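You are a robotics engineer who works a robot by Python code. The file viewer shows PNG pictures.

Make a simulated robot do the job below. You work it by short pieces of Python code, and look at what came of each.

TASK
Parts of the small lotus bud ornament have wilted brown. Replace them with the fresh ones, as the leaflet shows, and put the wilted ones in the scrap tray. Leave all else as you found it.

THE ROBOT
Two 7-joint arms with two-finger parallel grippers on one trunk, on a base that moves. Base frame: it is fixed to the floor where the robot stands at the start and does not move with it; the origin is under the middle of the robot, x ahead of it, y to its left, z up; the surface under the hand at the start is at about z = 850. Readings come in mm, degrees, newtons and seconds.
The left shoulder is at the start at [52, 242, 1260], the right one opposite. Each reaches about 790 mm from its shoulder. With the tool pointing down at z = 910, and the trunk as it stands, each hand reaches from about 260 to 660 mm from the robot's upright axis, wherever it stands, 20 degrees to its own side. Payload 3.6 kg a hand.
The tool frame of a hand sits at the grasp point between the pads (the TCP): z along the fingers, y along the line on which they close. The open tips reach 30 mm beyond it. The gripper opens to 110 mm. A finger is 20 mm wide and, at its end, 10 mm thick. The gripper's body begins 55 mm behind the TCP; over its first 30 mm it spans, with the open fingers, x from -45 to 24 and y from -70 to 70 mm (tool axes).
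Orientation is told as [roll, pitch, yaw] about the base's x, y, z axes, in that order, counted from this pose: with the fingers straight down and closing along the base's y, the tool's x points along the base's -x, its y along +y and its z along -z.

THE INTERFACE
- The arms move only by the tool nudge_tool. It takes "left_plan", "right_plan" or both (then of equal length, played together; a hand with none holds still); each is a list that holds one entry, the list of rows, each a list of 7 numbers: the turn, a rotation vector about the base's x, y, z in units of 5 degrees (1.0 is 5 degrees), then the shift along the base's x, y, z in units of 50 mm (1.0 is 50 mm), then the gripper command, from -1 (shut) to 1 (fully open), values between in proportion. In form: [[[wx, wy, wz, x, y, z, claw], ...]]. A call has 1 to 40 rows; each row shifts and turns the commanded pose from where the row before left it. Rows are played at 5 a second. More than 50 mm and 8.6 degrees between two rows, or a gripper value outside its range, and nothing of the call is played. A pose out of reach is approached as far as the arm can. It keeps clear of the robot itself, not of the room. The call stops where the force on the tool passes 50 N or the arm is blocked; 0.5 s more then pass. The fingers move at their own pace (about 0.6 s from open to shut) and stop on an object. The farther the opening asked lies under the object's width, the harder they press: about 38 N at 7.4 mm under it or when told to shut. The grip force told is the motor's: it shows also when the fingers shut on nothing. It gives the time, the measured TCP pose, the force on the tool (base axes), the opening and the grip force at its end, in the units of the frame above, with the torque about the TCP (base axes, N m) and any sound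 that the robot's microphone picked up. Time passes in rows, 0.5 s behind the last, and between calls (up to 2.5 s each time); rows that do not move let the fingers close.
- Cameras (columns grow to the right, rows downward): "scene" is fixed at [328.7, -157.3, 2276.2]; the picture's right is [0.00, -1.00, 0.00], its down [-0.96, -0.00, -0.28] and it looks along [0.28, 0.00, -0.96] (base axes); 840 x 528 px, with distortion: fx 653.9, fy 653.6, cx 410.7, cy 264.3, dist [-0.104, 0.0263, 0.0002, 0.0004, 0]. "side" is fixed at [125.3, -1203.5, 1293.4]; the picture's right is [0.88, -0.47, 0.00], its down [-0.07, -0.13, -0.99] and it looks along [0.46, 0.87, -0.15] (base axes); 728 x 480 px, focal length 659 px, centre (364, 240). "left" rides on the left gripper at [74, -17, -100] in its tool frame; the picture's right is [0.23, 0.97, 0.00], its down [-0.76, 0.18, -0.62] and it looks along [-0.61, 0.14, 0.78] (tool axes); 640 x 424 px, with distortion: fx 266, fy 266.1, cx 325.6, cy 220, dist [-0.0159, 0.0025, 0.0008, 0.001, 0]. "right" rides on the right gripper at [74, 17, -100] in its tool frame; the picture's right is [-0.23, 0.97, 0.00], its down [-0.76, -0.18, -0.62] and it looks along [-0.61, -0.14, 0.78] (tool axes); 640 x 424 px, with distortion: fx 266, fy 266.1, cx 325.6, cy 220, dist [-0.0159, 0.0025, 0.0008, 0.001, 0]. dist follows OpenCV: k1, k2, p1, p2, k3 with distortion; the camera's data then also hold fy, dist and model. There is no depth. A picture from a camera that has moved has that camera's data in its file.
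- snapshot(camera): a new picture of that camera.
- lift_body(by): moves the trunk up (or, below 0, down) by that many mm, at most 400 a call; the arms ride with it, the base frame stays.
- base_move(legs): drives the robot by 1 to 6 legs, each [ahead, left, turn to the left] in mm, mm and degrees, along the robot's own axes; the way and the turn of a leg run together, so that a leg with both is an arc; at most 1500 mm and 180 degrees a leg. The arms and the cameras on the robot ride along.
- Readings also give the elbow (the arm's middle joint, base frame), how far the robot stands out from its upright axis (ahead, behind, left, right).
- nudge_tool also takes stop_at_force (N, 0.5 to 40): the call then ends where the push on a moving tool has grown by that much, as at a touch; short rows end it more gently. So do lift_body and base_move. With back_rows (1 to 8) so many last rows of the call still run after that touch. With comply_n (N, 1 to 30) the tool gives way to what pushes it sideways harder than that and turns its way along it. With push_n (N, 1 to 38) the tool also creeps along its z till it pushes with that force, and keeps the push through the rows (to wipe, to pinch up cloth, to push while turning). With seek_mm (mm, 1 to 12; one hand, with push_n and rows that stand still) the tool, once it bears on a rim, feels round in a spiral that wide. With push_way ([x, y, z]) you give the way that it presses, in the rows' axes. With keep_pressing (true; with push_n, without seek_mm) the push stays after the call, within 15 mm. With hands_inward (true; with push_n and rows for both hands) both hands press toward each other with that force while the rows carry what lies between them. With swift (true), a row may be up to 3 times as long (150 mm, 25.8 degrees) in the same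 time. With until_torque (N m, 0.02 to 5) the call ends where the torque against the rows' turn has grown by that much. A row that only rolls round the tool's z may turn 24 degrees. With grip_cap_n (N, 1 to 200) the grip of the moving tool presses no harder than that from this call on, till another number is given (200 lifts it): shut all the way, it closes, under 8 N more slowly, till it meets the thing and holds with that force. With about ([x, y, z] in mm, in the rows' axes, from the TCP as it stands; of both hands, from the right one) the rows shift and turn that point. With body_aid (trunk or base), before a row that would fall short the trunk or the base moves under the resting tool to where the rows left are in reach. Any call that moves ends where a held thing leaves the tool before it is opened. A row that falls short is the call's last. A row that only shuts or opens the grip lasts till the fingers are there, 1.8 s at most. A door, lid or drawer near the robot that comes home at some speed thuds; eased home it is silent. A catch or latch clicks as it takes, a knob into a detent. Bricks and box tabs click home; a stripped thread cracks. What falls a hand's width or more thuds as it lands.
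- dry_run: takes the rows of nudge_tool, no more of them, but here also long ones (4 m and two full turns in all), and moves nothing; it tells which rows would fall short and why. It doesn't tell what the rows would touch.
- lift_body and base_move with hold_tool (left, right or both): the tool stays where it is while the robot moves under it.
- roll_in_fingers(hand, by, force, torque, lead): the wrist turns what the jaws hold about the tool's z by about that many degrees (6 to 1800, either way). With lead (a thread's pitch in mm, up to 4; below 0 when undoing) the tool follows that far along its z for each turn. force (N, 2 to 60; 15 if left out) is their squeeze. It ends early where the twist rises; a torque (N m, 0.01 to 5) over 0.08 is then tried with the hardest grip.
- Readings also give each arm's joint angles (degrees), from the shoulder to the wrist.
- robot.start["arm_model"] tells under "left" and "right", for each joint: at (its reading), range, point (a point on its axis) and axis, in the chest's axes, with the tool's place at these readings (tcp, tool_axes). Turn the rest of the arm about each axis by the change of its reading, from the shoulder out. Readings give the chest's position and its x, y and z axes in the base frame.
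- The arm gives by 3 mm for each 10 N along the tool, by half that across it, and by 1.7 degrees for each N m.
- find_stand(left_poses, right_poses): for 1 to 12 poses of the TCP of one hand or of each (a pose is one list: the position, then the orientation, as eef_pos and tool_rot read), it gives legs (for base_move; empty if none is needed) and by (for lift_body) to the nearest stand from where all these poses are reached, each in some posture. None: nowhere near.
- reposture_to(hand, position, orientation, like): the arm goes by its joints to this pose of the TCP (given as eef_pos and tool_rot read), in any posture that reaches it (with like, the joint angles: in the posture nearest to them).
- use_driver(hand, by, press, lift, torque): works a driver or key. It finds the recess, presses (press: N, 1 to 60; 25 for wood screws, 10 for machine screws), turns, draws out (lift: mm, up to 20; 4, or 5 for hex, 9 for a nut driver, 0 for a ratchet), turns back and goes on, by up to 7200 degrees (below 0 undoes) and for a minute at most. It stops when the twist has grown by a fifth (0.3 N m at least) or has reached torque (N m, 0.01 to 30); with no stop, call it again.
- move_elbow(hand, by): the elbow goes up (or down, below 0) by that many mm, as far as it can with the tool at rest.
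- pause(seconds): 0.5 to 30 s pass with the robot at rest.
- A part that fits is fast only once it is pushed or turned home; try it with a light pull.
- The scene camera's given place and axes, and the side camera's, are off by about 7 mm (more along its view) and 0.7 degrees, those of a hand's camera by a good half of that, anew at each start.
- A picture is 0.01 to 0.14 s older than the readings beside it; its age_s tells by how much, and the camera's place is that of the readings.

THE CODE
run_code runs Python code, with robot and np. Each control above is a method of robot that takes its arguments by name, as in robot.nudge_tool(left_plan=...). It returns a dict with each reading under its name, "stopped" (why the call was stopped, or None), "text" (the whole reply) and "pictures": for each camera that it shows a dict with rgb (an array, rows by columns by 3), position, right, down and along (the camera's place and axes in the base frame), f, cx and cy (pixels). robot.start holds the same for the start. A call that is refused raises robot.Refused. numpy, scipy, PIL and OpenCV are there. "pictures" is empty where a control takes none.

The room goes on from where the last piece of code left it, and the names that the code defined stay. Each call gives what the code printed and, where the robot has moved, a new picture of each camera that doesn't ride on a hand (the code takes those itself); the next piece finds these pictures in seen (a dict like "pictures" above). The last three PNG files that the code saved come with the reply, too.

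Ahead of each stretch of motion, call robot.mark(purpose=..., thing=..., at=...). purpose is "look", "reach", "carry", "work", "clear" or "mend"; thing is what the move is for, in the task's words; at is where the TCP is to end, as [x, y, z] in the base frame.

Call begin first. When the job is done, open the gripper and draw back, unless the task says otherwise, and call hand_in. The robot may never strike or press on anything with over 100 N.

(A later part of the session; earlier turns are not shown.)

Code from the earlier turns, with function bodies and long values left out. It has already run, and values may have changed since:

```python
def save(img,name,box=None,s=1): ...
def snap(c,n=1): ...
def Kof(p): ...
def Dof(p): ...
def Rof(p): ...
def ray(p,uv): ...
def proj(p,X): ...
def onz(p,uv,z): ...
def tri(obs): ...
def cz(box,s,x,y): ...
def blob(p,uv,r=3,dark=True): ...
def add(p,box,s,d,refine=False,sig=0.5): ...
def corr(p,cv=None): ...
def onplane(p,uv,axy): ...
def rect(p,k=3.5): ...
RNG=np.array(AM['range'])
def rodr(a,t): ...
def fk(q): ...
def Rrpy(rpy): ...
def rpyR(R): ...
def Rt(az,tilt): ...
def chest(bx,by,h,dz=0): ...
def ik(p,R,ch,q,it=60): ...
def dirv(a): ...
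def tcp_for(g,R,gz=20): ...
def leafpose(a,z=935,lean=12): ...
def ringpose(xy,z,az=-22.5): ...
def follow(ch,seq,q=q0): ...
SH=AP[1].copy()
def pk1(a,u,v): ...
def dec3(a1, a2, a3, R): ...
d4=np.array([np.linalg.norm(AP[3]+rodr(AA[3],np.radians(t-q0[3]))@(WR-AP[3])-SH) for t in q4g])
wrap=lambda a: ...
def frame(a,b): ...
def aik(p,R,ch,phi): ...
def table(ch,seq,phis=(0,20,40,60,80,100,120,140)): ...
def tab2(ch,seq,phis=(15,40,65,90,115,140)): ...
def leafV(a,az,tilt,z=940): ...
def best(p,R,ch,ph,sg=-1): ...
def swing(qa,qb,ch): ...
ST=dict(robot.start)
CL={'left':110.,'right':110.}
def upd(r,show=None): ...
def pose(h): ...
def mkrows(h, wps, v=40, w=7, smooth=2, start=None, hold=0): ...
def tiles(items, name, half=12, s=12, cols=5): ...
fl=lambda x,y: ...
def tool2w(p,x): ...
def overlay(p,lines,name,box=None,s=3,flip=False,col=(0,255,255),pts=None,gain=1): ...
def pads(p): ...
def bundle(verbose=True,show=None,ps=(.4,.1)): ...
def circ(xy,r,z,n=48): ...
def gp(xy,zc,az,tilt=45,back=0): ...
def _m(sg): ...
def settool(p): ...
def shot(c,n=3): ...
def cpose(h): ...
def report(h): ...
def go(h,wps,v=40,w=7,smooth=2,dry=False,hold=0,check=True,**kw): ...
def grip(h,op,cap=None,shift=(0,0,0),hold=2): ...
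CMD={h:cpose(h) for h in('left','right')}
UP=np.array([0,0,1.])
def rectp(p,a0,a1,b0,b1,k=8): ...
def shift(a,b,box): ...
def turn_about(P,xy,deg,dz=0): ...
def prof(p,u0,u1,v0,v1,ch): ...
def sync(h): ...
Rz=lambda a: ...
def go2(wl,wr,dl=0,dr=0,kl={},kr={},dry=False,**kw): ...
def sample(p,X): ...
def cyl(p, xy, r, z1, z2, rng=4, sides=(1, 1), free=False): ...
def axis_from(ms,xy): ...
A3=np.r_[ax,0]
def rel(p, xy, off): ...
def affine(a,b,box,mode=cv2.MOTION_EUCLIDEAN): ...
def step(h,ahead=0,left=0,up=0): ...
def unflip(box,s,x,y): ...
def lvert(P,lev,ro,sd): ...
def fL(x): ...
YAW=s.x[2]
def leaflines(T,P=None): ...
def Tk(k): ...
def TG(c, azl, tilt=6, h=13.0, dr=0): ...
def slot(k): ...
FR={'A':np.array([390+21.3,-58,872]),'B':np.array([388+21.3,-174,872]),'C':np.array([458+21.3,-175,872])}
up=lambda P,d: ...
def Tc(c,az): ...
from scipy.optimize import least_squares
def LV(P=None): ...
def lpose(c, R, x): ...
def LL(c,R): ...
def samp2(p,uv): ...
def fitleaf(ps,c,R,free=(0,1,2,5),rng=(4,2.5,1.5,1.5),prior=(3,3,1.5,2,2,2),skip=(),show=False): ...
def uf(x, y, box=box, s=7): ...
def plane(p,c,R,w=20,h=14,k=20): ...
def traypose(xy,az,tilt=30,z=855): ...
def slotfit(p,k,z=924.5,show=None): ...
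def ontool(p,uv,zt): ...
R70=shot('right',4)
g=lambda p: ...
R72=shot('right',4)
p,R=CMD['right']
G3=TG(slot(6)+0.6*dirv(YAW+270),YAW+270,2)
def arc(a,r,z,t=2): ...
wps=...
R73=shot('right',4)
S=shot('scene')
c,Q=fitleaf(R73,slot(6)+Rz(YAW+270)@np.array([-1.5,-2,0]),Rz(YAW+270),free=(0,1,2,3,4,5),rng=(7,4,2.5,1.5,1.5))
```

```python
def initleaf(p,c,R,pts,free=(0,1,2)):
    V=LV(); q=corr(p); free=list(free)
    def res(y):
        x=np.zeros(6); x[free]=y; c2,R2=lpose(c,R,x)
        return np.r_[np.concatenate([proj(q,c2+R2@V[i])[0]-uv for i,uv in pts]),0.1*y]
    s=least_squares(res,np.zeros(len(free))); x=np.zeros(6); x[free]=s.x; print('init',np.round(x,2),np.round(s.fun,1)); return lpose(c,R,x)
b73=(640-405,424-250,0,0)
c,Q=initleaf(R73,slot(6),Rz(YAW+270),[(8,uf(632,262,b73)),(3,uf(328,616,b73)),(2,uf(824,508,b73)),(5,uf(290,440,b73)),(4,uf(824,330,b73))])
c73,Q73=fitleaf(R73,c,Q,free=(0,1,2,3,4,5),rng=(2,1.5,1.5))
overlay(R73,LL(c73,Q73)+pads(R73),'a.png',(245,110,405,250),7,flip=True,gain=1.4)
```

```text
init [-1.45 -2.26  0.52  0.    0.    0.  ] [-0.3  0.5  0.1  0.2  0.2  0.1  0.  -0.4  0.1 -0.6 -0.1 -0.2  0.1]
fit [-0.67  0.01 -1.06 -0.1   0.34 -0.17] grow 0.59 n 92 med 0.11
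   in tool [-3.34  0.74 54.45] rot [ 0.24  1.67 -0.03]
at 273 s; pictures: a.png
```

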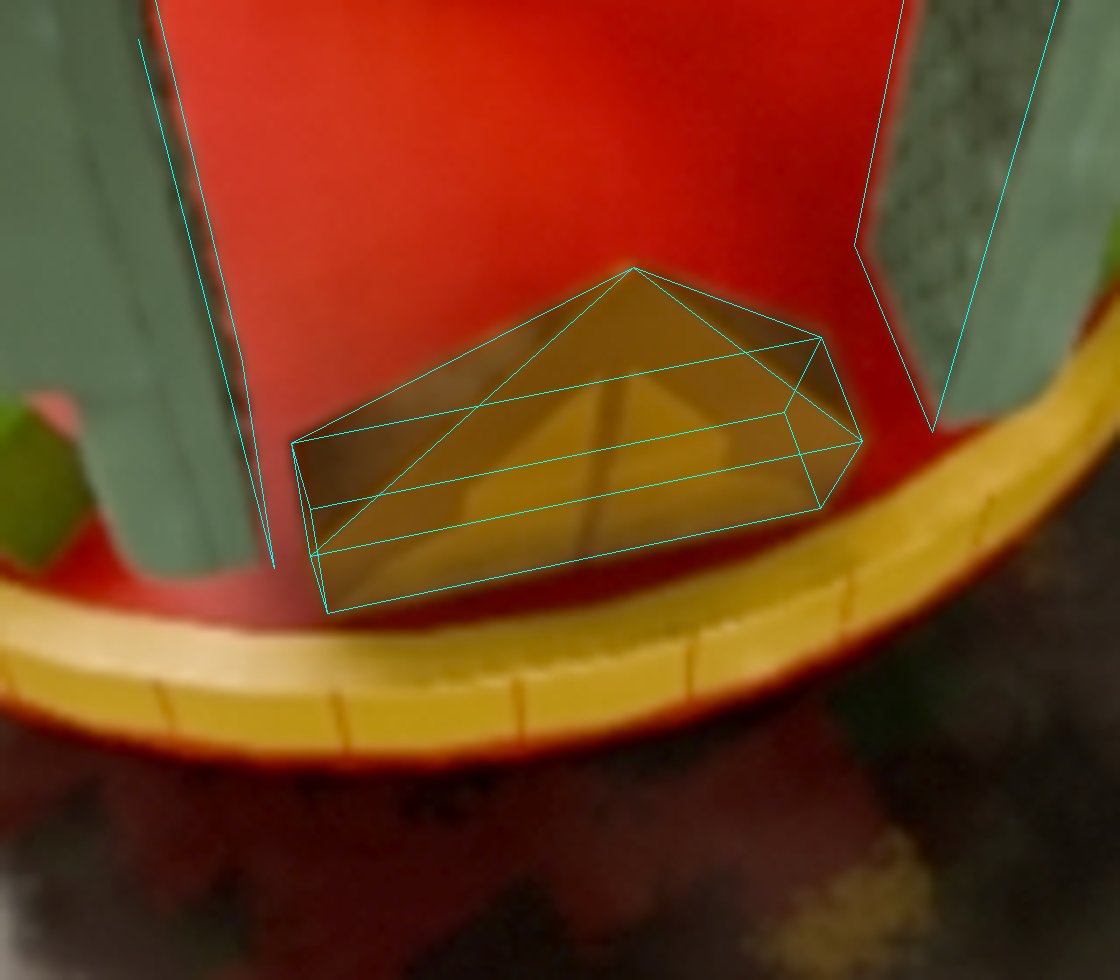

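```python
p,R=CMD['right']
d=R73['R']@(np.array([-3.34,0.74,54.45])-np.array([-2.7,0.15,35.3])); print(d)
r=go('right',[(p+d,R,54)],v=7,smooth=0,stop_at_force=4)
assert not r['stopped']
r=grip('right',0,cap=30,hold=2)
R74=shot('right',4); W3G=CMD['right']; p,R=W3G
robot.mark(purpose='work',thing='wilted leaf',at=(p+22*UP).tolist())
r=go('right',[(p+6*UP,R,None,2),(p+22*UP,R,None,5)],smooth=0,stop_at_force=2.5)
R75=shot('right',6)
g=lambda p:(255*(p['rgb']/255)**0.66)[::-1,::-1][424-250:424-130,640-385:640-265]
save(np.hstack([g(R74),g(R75)]),'a.png',s=7)
```

```text
[ -0.11   1.48 -19.11]
t=274.6 stop=None right p=[684.6, -181.3, 958.8] rot=[0.3, -2.1, 65.8] F=[0.0, -0.8, 0.4] T=[0.01, 0.0, 0.04] open=54.8 grip=0.0
   q=[74.0, 39.0, -74.0, 68.0, 107.0, -102.0, 1.0] elbow=[429.8, -331.8, 1178.2] chest=[110.8, 45.8, 1262.0]
   > right joints allow a turn about the tool's z of: [180.0, -170.0]
   cam pose [ 684.72 -180.77  957.56] [ 0.31 -2.07 65.93] cam-cmd [-0.14  2.5  -2.61] [ 0.19  0.25 -0.14] read-cam(tool) [ 0.49 -0.1  -1.26]
t=275.5 stop=None right p=[683.9, -182.4, 959.8] rot=[0.3, -2.1, 65.8] F=[0.8, -0.5, 0.7] T=[-0.02, -0.03, 0.03] open=46.9 grip=27.8
   q=[74.0, 39.0, -74.0, 68.0, 107.0, -102.0, 1.0] elbow=[429.8, -331.8, 1178.2] chest=[110.7, 45.7, 1262.0]
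   > right joints allow a turn about the tool's z of: [180.0, -170.0]
   cam pose [ 684.64 -181.32  957.54] [ 0.3  -2.05 65.91] cam-cmd [-0.22  1.96 -2.64] [ 0.17  0.26 -0.16] read-cam(tool) [ 1.21  0.24 -2.3 ]
t=277.3 stop=None right p=[684.6, -182.7, 980.7] rot=[0.2, -2.0, 66.0] F=[-0.8, 0.3, 0.2] T=[0.01, 0.03, 0.01] open=46.9 grip=28.5
   q=[76.0, 40.0, -74.0, 70.0, 110.0, -105.0, 3.0] elbow=[431.6, -336.9, 1186.1] chest=[110.7, 45.8, 1262.0]
   > right joints allow a turn about the tool's z of: [170.0, -180.0]
   cam pose [ 683.83 -182.1   979.8 ] [ 0.37 -2.04 65.9 ] cam-cmd [-1.03  1.18 -2.37] [ 0.19  0.32 -0.17] read-cam(tool) [ 0.21 -0.94 -0.91]
at 277 s; pictures: scene, side, a.png
```

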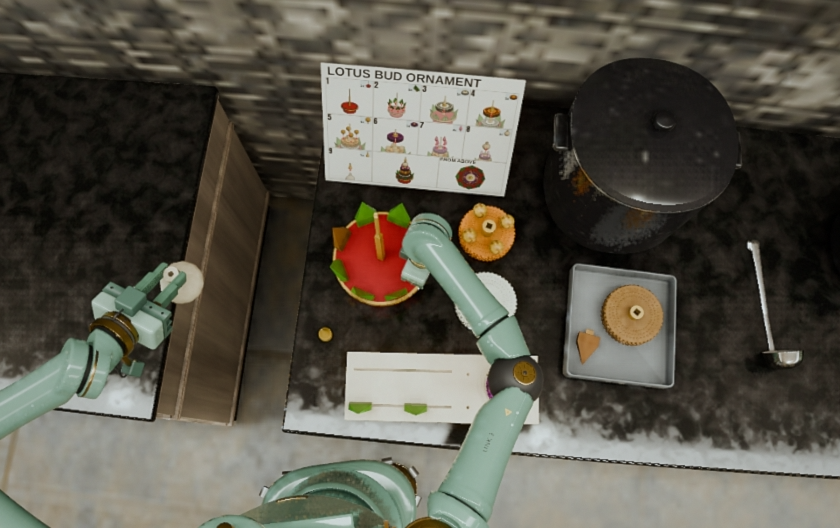

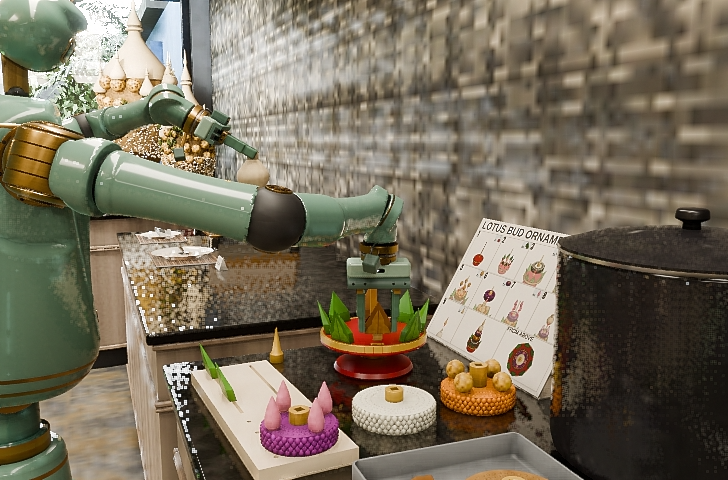

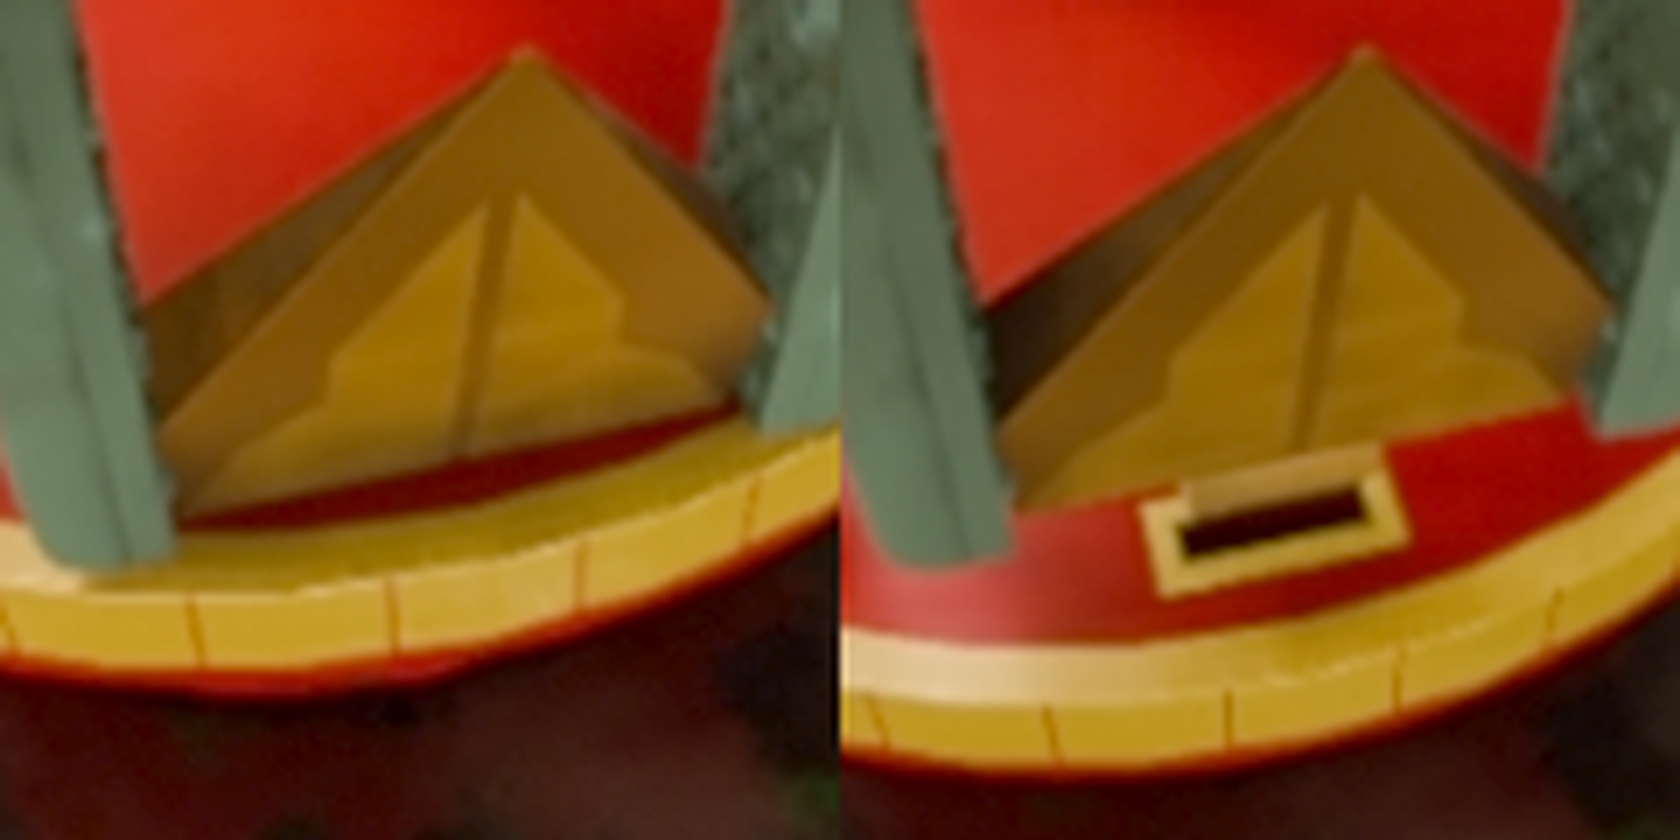

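```python
S=shot('scene',4)
T2=traypose((534,-626),-3)
def fingers(P,op,th=14):
    L=[]
    for sg in(1,-1):
        for z in(30,-10):
            L.append(P[0]+np.array([[10,sg*op/2,z],[10,sg*(op/2+th),z],[-10,sg*(op/2+th),z],[-10,sg*op/2,z],[10,sg*op/2,z]])@P[1].T)
    return L
overlay(S,fingers(T2,56)+[np.array([[534,-626,853],[456,-622,853]])],'a.png',(550,250,690,400),6)
GB=TG(FR['B']+np.array([1,0,1.5]),178.8,0)
CH=(np.array(ST['chest position']),np.array(ST['chest axes']).T)
tab2(CH,[('T2',T2),('GB',GB),('GB+22',up(GB,22)),('GB+40',up(GB,40)),('via',(np.array([450,-215,985]),Rt(-1,0))),('via',(np.array([455,-175,950]),Rt(-1,0)))])
print(GB[0])
```

```text
T2        69, -95, -17[ 62]   81, -81, -13[ 62]   94, -65, -12[ 50]  108, -49, -16[ 38]  132, -33, -28[ 21]  176, -24, -59[-12]
GB               -           101,-153, 112[ 11]   92,-122, 107[ 11]   87, -95, 108[ 11]   81, -69, 111[ 11]   71, -44, 119[-14]
GB+22            -           116,-166, 127[ -2]   98,-126, 112[  8]   91, -97, 109[  8]   85, -70, 111[  8]   75, -44, 116[-15]
GB+40            -                   -           104,-130, 116[  7]   95, -99, 111[  7]   88, -71, 110[  7]   79, -44, 114[-16]
via              -                   -           115,-134, 109[ 12]  106,-100,  98[ 12]  101, -71,  92[ 12]  100, -43,  86[-23]
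via              -                   -           105,-128, 110[ 16]   99, -98, 104[ 16]   95, -70, 100[ 11]   93, -42,  98[-14]
[ 407.32 -173.93  908.5 ]
at 277 s; pictures: a.png
```

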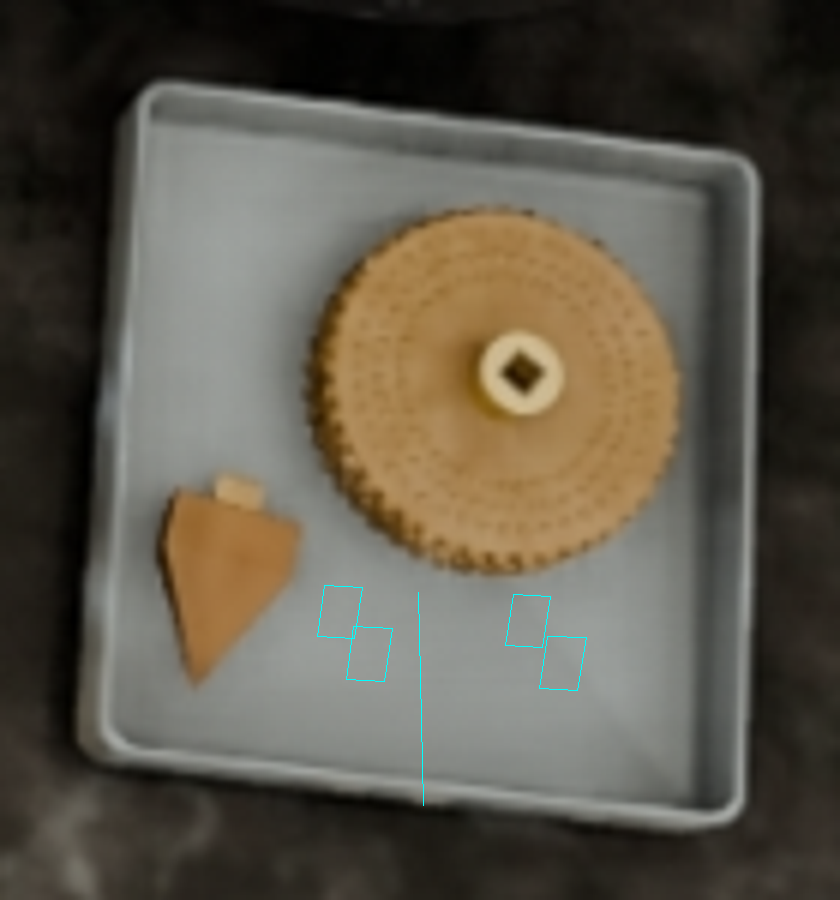

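```python
s75=slotfit(R75,6); print(R75['R'].T@(s75-R75['tcp']))
T2=traypose((540,-620),-8)
p,R=CMD['right']
robot.mark(purpose='carry',thing='wilted leaf',at=T2[0].tolist())
wps=[(p+np.array([-5,-11,24]),R,None,18),(np.array([655,-255,1030]),Rt(58,4),None,35),(np.array([575,-470,1020]),Rt(18,20),None,45),(T2[0]+np.array([2,10,78]),T2[1],None,40),(T2[0]+12*UP,T2[1],None,25),(T2[0],T2[1],None,10)]
r=go('right',wps,w=8)
R76=shot('right'); save(R76['rgb'][::-1,::-1],'a.png',s=1.5)
```

```text
slot lat -14.55 9.35 outer [3.1 3.1 3.1] hole outer 0.0
[-2.4   0.13 55.43]
t=281.4 stop=None right p=[513.5, -614.2, 897.2] rot=[0.5, -29.8, -8.1] F=[0.3, 0.2, -0.5] T=[-0.01, -0.06, 0.01] open=46.9 grip=27.8
   q=[52.0, 92.0, -92.0, 70.0, 135.0, -23.0, -23.0] elbow=[226.1, -501.0, 1246.2] chest=[110.7, 45.5, 1262.0]
   > right joints allow a turn about the tool's z of: [190.0, -150.0]
   cam pose [ 513.45 -616.25  896.23] [  0.38 -29.85  -8.15] cam-cmd [-0.57  0.1  -0.2 ] [0.35 0.1  0.04] read-cam(tool) [-0.27  2.04 -0.95]
at 281 s; pictures: scene, side, a.png
```

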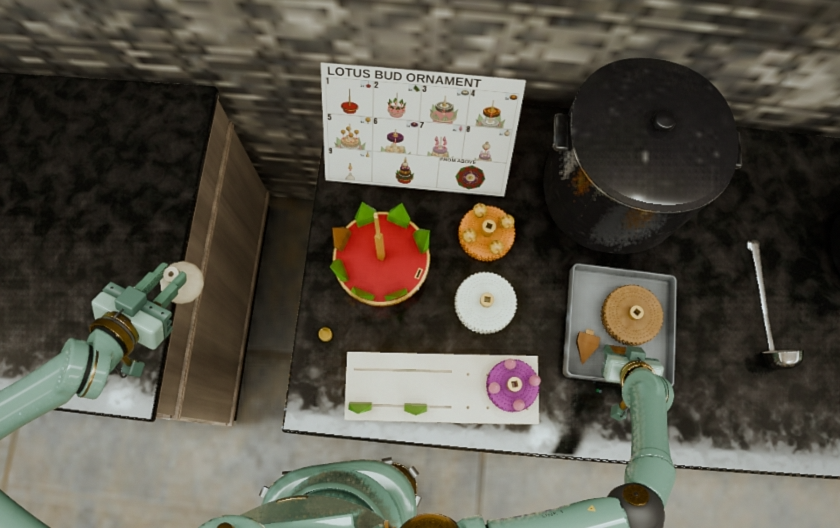

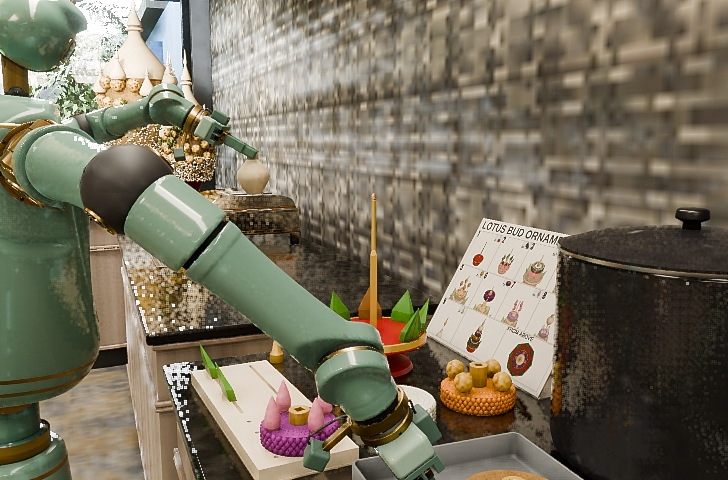

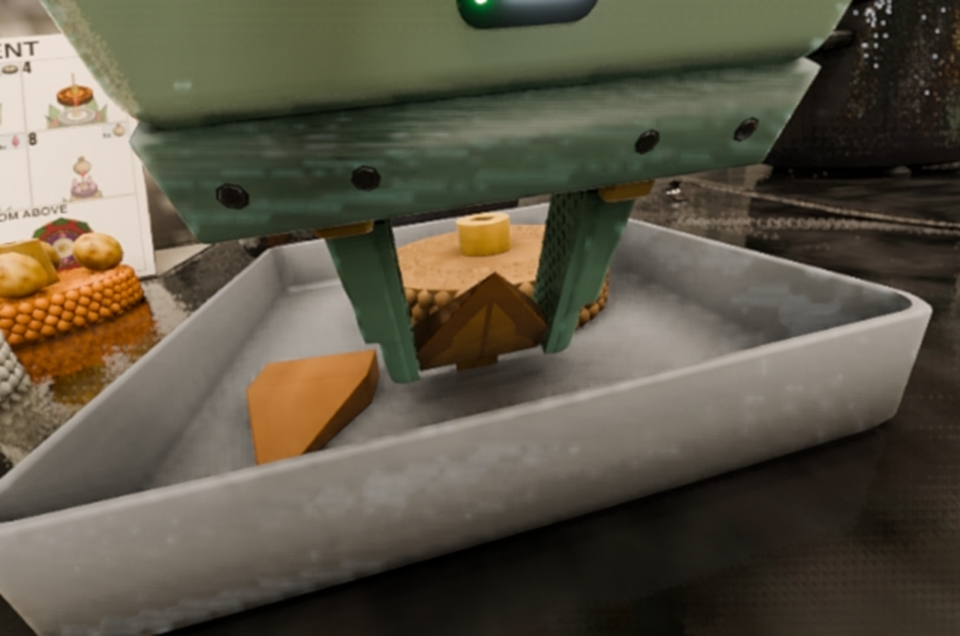

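```python
p,R=CMD['right']
GB=TG(FR['B']+np.array([1,0,1.5]),178.8,1)
wps=[(p+np.array([0,3,55]),R,57,30),(np.array([515,-470,1012]),Rt(-5,18),57,45),(np.array([480,-270,1008]),Rt(-2,4),57,45),(np.array([458,-180,962]),GB[1],57,40),(np.array([440,-174,938]),GB[1],57,25),(GB[0]+22*UP,GB[1],57,18)]
CL['right']=57; go('right',wps,dry=True); CL['right']=0
```

```text
DRY 18 every row is in reach
at 281 s; pictures: scene, side
```

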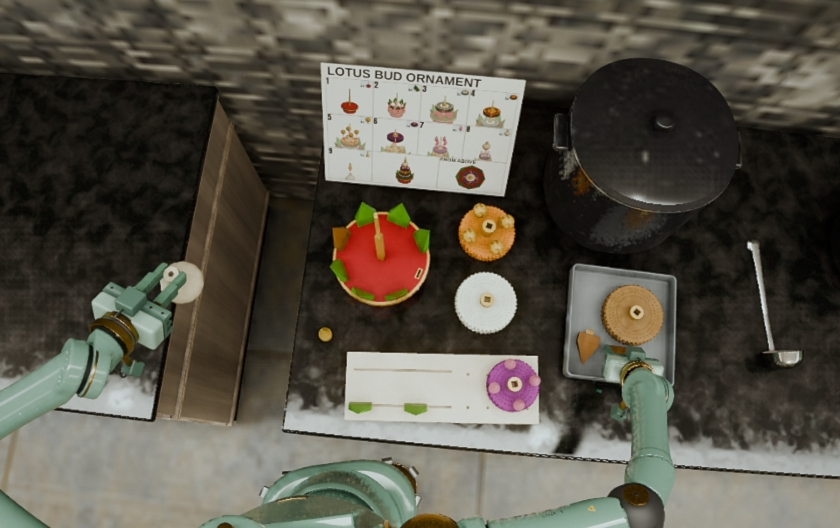

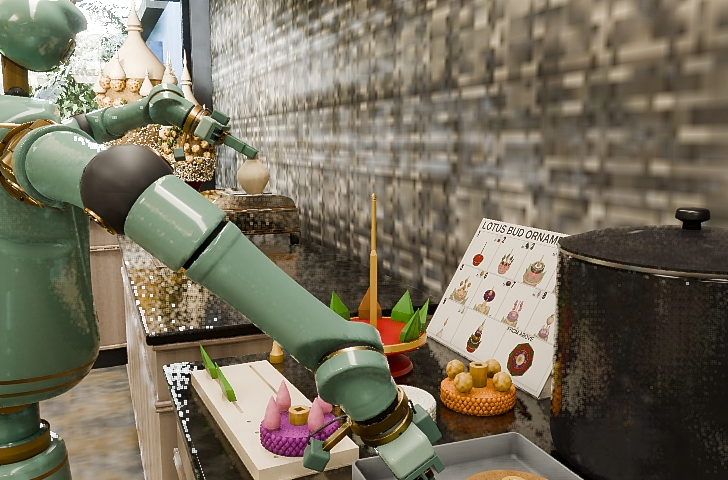

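```python
robot.mark(purpose='clear',thing='wilted leaf',at=(p+60*UP).tolist())
grip('right',57,hold=0)
robot.mark(purpose='reach',thing='fresh leaf',at=GB[0].tolist())
r=go('right',wps)
R77=shot('right',4)
c,Q=fitleaf(R77,FR['B'],Rz(178.8),free=(0,1,2,3,4,5))
overlay(R77,LL(c,Q)+pads(R77),'a.png',(245,110,405,250),7,flip=True,gain=1.2)
```

```text
t=281.9 stop=None right p=[513.2, -615.4, 895.2] rot=[0.4, -30.2, -8.2] F=[0.5, -0.4, 0.0] T=[0.02, 0.0, 0.0] open=57.0 grip=0.0
   q=[52.0, 92.0, -92.0, 70.0, 137.0, -23.0, -25.0] elbow=[226.1, -501.0, 1246.2] chest=[110.6, 45.5, 1262.0]
   > right joints allow a turn about the tool's z of: [190.0, -150.0]
   cam pose [ 513.19 -614.56  894.52] [  0.51 -30.21  -8.2 ] cam-cmd [-0.83  1.79 -1.91] [ 0.41 -0.27  0.06] read-cam(tool) [-0.45 -0.83 -0.53]
t=286.1 stop=None right p=[404.9, -173.2, 930.3] rot=[0.2, -1.3, -1.1] F=[0.5, 0.0, 0.2] T=[0.02, 0.03, 0.02] open=57.0 grip=0.1
   q=[52.0, 66.0, -75.0, 137.0, 91.0, -102.0, 111.0] elbow=[318.6, -447.9, 1158.5] chest=[110.7, 45.1, 1259.1]
   > right joints allow a turn about the tool's z of: [60.0, -280.0]
   cam pose [ 405.54 -172.97  929.49] [ 0.24 -1.19 -1.11] cam-cmd [-1.39  0.95 -1.  ] [ 0.23 -0.19  0.09] read-cam(tool) [ 0.62 -0.24 -0.82]
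fit [-0.52 -0.06 -1.48 -0.41  0.48  0.22] grow 0.73 n 88 med 0.08
   in tool [-3.57 -1.13 59.06] rot [-0.17  0.71 -0.13]
at 286 s; pictures: scene, side, a.png
```

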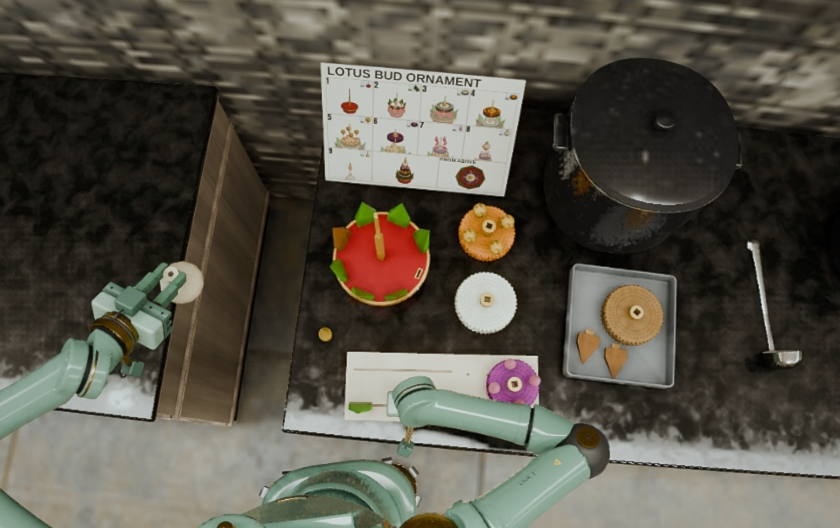

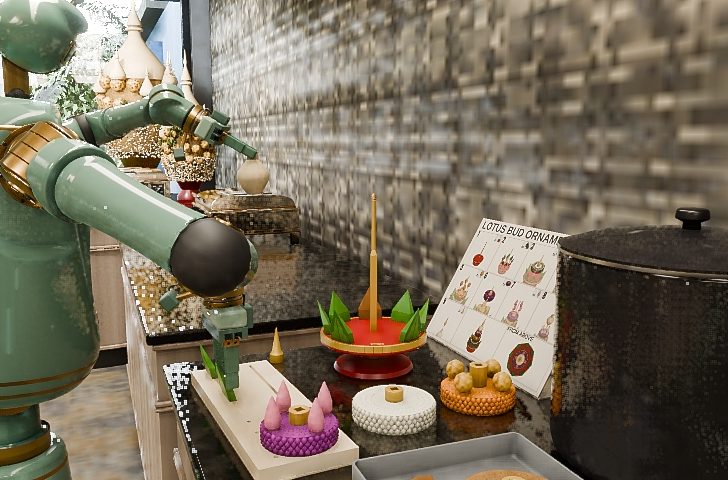

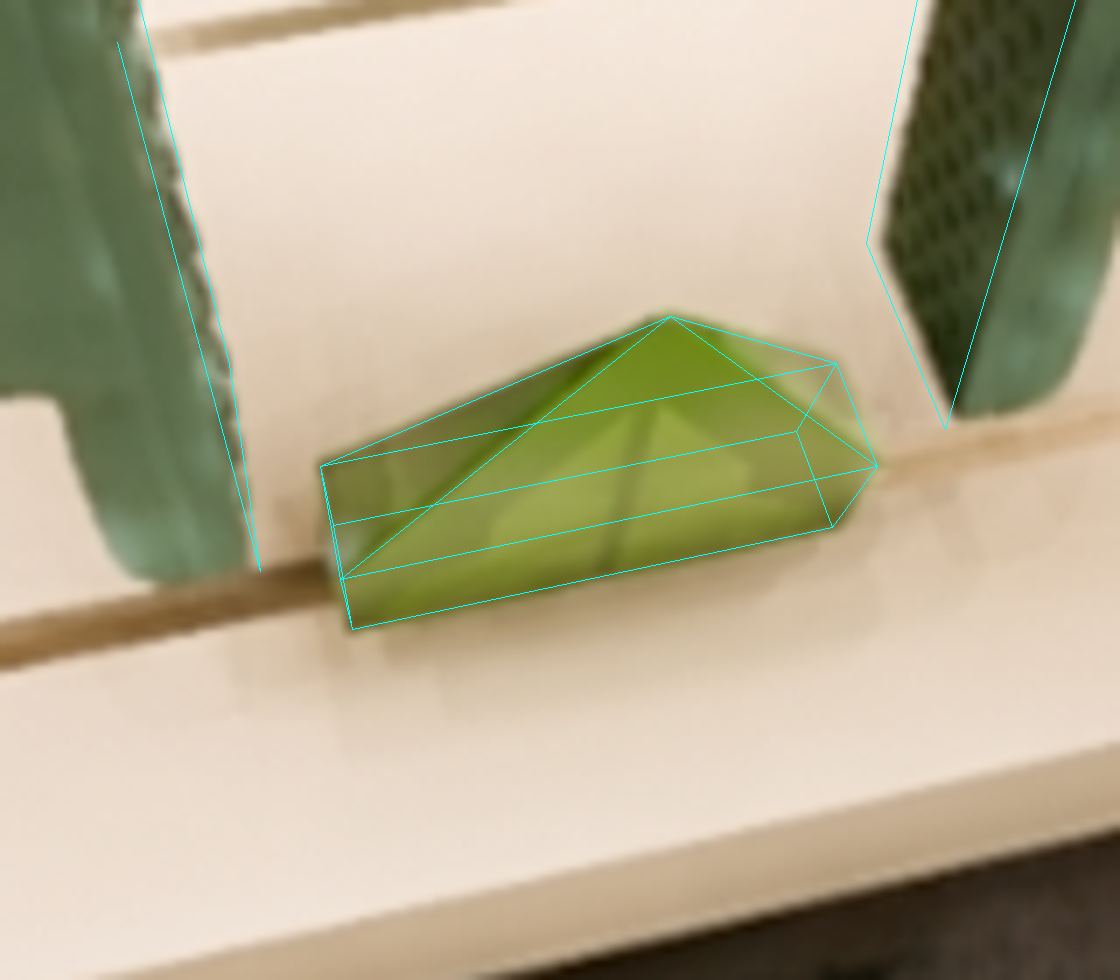

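```python
p,R=CMD['right']
d=R77['R']@np.array([0.0,-1.0,21.5]); print(d)
r=go('right',[(p+d,R,54)],v=8,smooth=0,stop_at_force=4)
assert not r['stopped']
r=grip('right',0,cap=30,hold=2)
R78=shot('right',4)
assert 45<ST['right_opening']<49
p,R=CMD['right']; P,_=W3G; Q=Rt(YAW+90,1)
P=P+W3G[1]@np.array([-2.5,0,42])-Q@np.array([-2.5,0,42])
robot.mark(purpose='carry',thing='fresh leaf',at=P.tolist())
er=dirv(YAW+270)
wps=[(p+20*UP,R,None,7),(p+np.array([14,-2,40]),R,None,20),(np.array([530,-225,1003]),Rt(28,1),None,35),(P+50*er+46*UP,Rt(YAW+88,1),None,30),(P+18*er+44*UP,Q,None,25),(P+35*UP,Q,None,15),(P+21*UP,Q,None,8)]
r=go('right',wps,w=8)
R79=shot('right',6)
save(np.hstack([g(R75),g(R79)]),'a.png',s=7)
s79=slotfit(R79,6); print(R79['R'].T@(s79-R79['tcp']))
c,Q_=fitleaf(R79,R79['tcp']+R79['R']@np.array([-2,0,34]),Rz(YAW+270),free=(0,1,2,3,4,5))
c,Q_=fitleaf(R75,R75['tcp']+R75['R']@np.array([-2,0,34]),Rz(YAW+270),free=(0,1,2,3,4,5))
```

```text
[  0.43  -0.92 -21.5 ]
t=287.6 stop=None right p=[405.6, -173.7, 907.7] rot=[0.2, -1.2, -1.1] F=[-0.2, 0.2, 0.5] T=[0.04, -0.04, 0.0] open=54.0 grip=0.1
   q=[49.0, 65.0, -76.0, 135.0, 86.0, -99.0, 109.0] elbow=[314.5, -443.2, 1152.5] chest=[110.7, 45.1, 1259.1]
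   > right joints allow a turn about the tool's z of: [60.0, -280.0]
   cam pose [ 405.09 -173.74  908.02] [ 0.22 -0.98 -1.08] cam-cmd [-2.28  1.1  -0.98] [0.22 0.02 0.13] read-cam(tool) [-0.51  0.05  0.33]
t=289.4 stop=None right p=[406.2, -174.3, 908.2] rot=[0.2, -1.2, -1.1] F=[-1.1, -0.1, 3.9] T=[0.02, 0.03, -0.01] open=47.0 grip=27.8
   q=[49.0, 66.0, -76.0, 135.0, 86.0, -99.0, 108.0] elbow=[313.7, -445.5, 1151.7] chest=[110.2, 45.2, 1259.2]
   > right joints allow a turn about the tool's z of: [60.0, -280.0]
   cam pose [ 405.72 -173.87  907.23] [ 0.14 -1.04 -1.  ] cam-cmd [-1.64  0.97 -1.77] [ 0.14 -0.04  0.2 ] read-cam(tool) [-0.51 -0.42 -0.97]
t=294.2 stop=None right p=[683.6, -180.7, 980.5] rot=[0.4, -1.0, 66.0] F=[-0.1, -0.4, -0.2] T=[0.01, 0.03, -0.01] open=47.0 grip=27.8
   q=[70.0, 38.0, -61.0, 70.0, 106.0, -116.0, 7.0] elbow=[429.7, -326.7, 1156.9] chest=[110.8, 45.1, 1259.1]
   > right joints allow a turn about the tool's z of: [170.0, -180.0]
   cam pose [ 682.79 -180.44  980.8 ] [ 0.34 -0.99 65.96] cam-cmd [-2.37  2.17 -0.44] [ 0.13  0.31 -0.12] read-cam(tool) [-0.09 -0.85  0.3 ]
slot lat -14.55 9.45 outer [2.5 2.5 2.5] hole outer -0.85
[-2.92 -1.52 56.35]
fit [ 0.37 -0.2   0.49 -0.44  0.46 -0.58] grow 0.27 n 103 med 0.14
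   in tool [-1.63  0.2  33.51] rot [-0.1   0.53  0.47]
fit [ 0.29 -0.24  0.35 -0.46  0.22 -0.1 ] grow 0.29 n 103 med 0.11
   in tool [-1.73  0.24 33.64] rot [-0.08  1.82 -0.06]
at 294 s; pictures: scene, side, a.png
```

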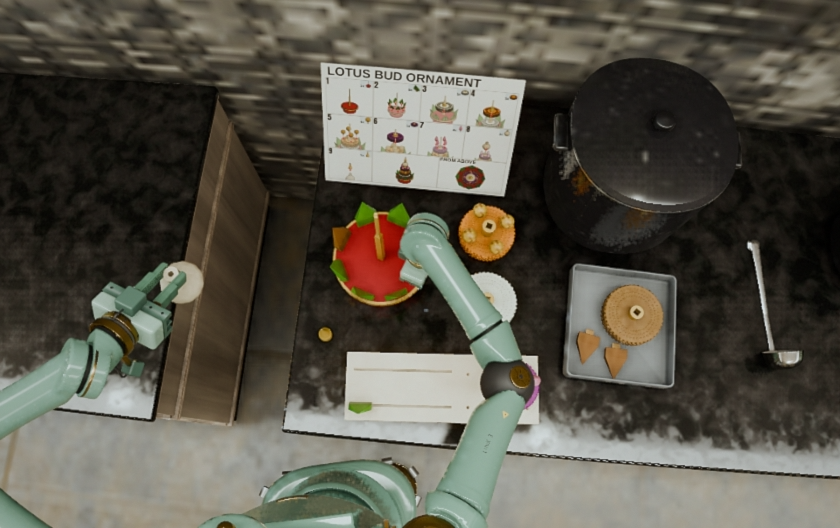

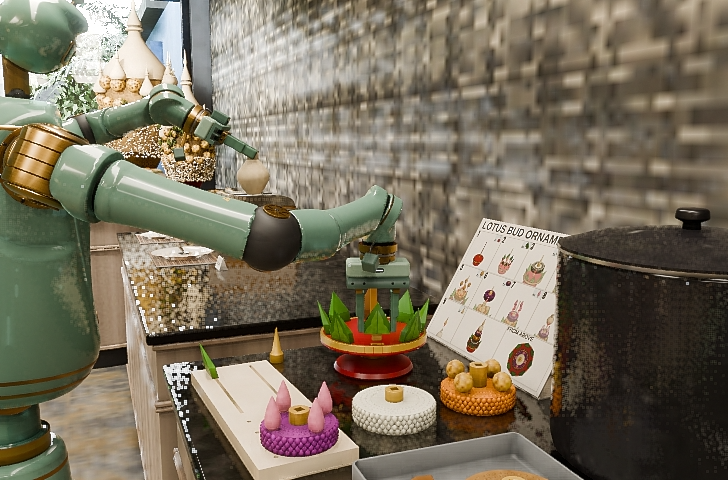

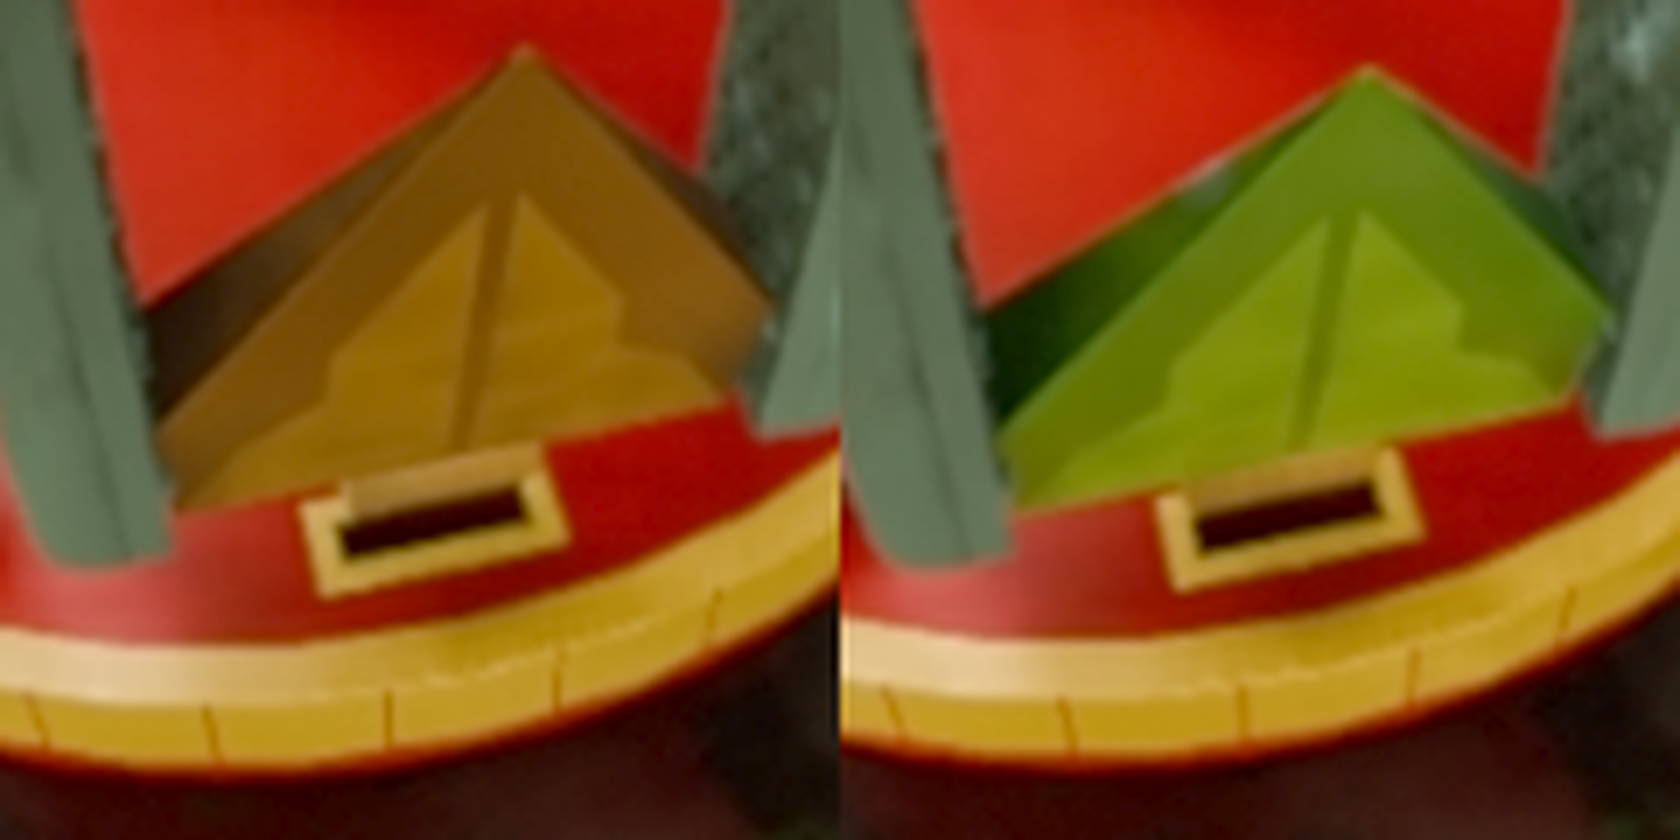

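```python
p,R=CMD['right']
p1=p+R@np.array([-0.6,-1.7,0])-5*UP
robot.mark(purpose='work',thing='fresh leaf',at=(p1-17*UP).tolist())
r=go('right',[(p1,R,None,2.5),(p1-22*UP,R,None,2.2)],smooth=0,stop_at_force=8)
R80=shot('right',4)
save(np.hstack([g(R74),g(R80)]),'a.png',s=7)
```

```text
t=297.4 stop=stopped in row 13 (right hand): the force on the tool changed by as much as was asked; the commanded pose now lies on the row's line, as far along as the tool got right p=[684.8, -183.1, 959.2] rot=[0.4, -1.1, 66.1] F=[-3.2, 2.0, 1.5] T=[0.04, 0.02, 0.05] open=47.0 grip=27.7
   q=[68.0, 36.0, -60.0, 68.0, 103.0, -112.0, 4.0] elbow=[433.0, -321.4, 1149.9] chest=[110.2, 45.5, 1259.0]
   > right joints allow a turn about the tool's z of: [170.0, -170.0]
   > stopped in row 13 (right hand): the force on the tool changed by as much as was asked; the commanded pose now lies on the row's line, as far along as the tool got
   cam pose [ 683.39 -182.13  959.2 ] [ 0.42 -1.09 66.07] cam-cmd [0. 0. 0.] [0. 0. 0.] read-cam(tool) [ 0.31 -1.68 -0.01]
at 297 s; pictures: scene, side, a.png
```

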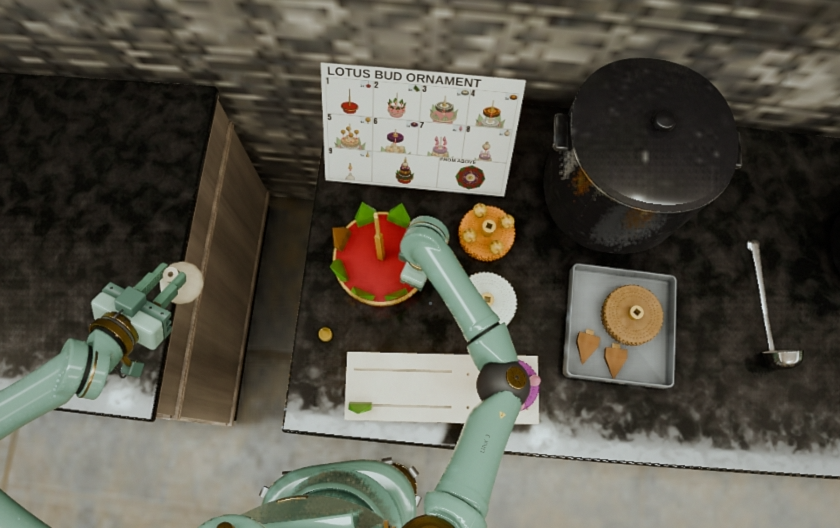

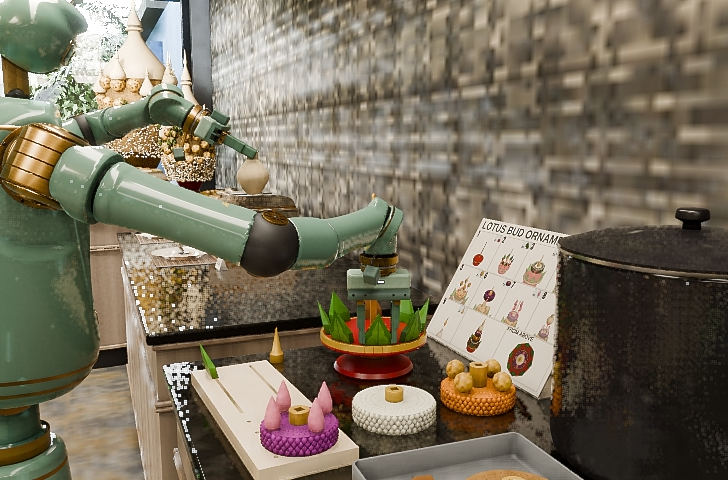

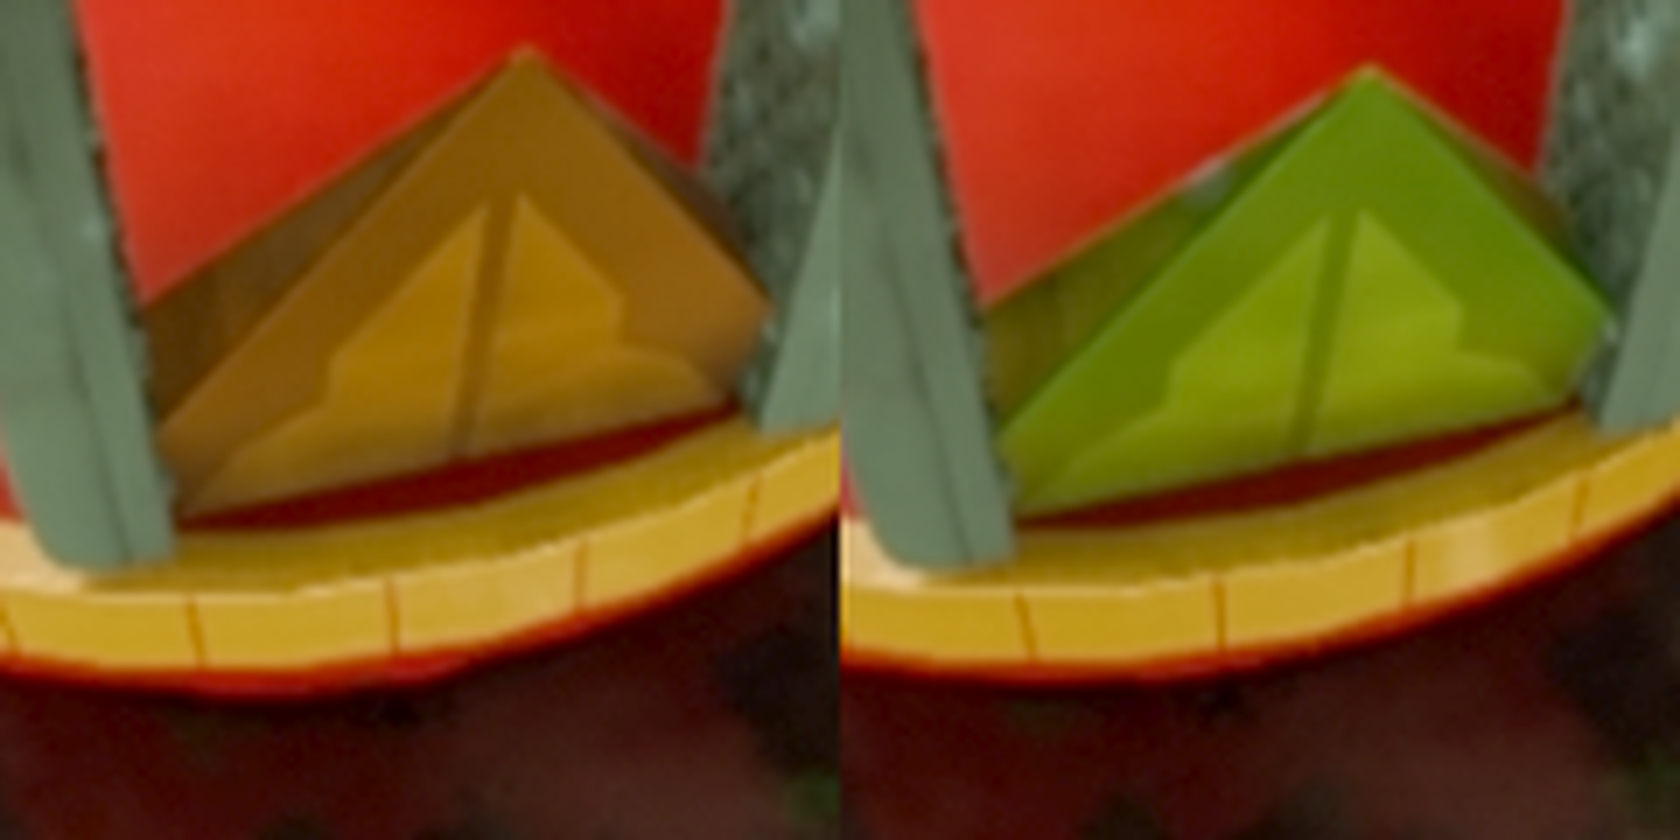

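```python
def VG(c,azl,phi,hc=4.0,lean=15.0,ahead=0):
    # grip on the leaf's two faces; hc: height of the lowest pad corner over the leaf's underside
    er=dirv(azl); f=dirv(azl-90); u=np.cos(np.radians(lean))*UP+np.sin(np.radians(lean))*er; y=np.cross(u,f)
    ph=np.radians(phi); z=-u*np.cos(ph)+f*np.sin(ph); R=np.column_stack([np.cross(y,z),y,z])
    tip=np.array(c,float)+u*(hc+10*abs(np.sin(ph)))+f*(ahead+8*np.sin(ph))
    return tip-R@np.array([0,0,29.5]),R
CH=(np.array(ST['chest position']),np.array(ST['chest axes']).T)
seq=[]
for ph in (0,10,20,28,36):
    a=VG(slot(2),YAW+90,ph); b=VG(FR['A']+[0,0,1.2],178.8,ph)
    seq+=[(f'W1 {ph}',a),(f'W1+ {ph}',up(a,70)),(f'A {ph}',b),(f'A+ {ph}',up(b,30))]
tab2(CH,seq)
print(RNG, CH[0]+CH[1]@SH, d4.max(), d4.min())
```

```text
W1 0             -                   -                   -                   -                   -                   -         
W1+ 0            -                   -                   -                   -                   -                   -         
A 0       63,-152,  18[ 10]   74,-144,  36[ 10]   76,-126,  46[ 10]   74,-105,  54[ 10]   69, -83,  63[ 10]   61, -63,  75[ -1]
A+ 0             -            91,-160,  51[  4]   85,-133,  53[  6]   81,-109,  57[  6]   75, -85,  63[  6]   66, -62,  72[  1]
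W1 10            -                   -                   -                   -                   -                   -         
W1+ 10           -                   -                   -                   -                   -                   -         
A 10      59,-134,   1[  7]   65,-123,  17[  7]   65,-108,  30[  7]   61, -90,  43[  7]   55, -73,  58[  7]   43, -58,  78[ -5]
A+ 10     72,-149,  13[  3]   75,-134,  26[  3]   73,-114,  35[  3]   68, -94,  45[  3]   60, -74,  57[  3]   47, -56,  75[ -4]
W1 20            -                   -                   -                   -                   -                   -         
W1+ 20           -                   -                   -                   -                   -                   -         
A 20      62,-121, -14[  6]   62,-106,   0[  6]   59, -90,  14[  6]   52, -74,  30[  6]   40, -60,  51[  6]   23, -51,  80[ -9]
A+ 20     70,-132,  -4[  2]   69,-114,   7[  2]   65, -95,  18[  2]   58, -77,  32[  2]   46, -61,  50[  2]   27, -50,  78[ -9]
W1 28     10, -95,  81[  8]   35, -96,  85[ 10]   58, -94,  88[ 12]   81, -91,  90[ 13]  104, -87,  89[ 12]  127, -82,  88[  6]
W1+ 28    21,-116,  85[ 10]   46,-117,  93[ 16]   68,-113,  98[ 20]   88,-106, 100[ 21]  108, -96,  99[ 20]  127, -86,  95[  9]
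A 28      67,-112, -25[  7]   64, -94, -13[  7]   58, -76,   0[  7]   47, -60,  19[  7]   29, -48,  46[  7]    6, -45,  83[-12]
A+ 28     74,-122, -16[  2]   70,-102,  -7[  2]   63, -81,   4[  2]   52, -63,  20[  2]   35, -49,  45[  2]   10, -43,  81[-13]
W1 36      7,-101,  84[ 10]   31,-104,  93[ 16]   53,-102, 100[ 20]   73, -96, 104[ 21]   92, -87, 105[ 19]  111, -77, 103[  7]
W1+ 36    15,-116,  85[ 11]   40,-119,  96[ 19]   62,-116, 105[ 24]   81,-107, 109[ 26]   98, -96, 109[ 24]  115, -83, 106[ 10]
A 36      74,-106, -35[  9]   70, -85, -26[  9]   62, -64, -15[  9]   46, -46,   5[  9]   18, -35,  41[  9]  -13, -38,  89[-14]
A+ 36     80,-114, -26[  4]   74, -91, -20[  4]   66, -69, -10[  4]   51, -49,   7[  4]   24, -36,  40[  4]  -10, -37,  87[-16]
[[ -66.  170.]
 [ -23.  147.]
 [-147.  147.]
 [   2.  144.]
 [-164.  164.]
 [-164.  164.]
 [-172.  172.]] [ 163.29 -190.99 1257.55] 602.9772616236181 241.94618305442984
at 297 s; pictures: none, as the robot has not moved
```

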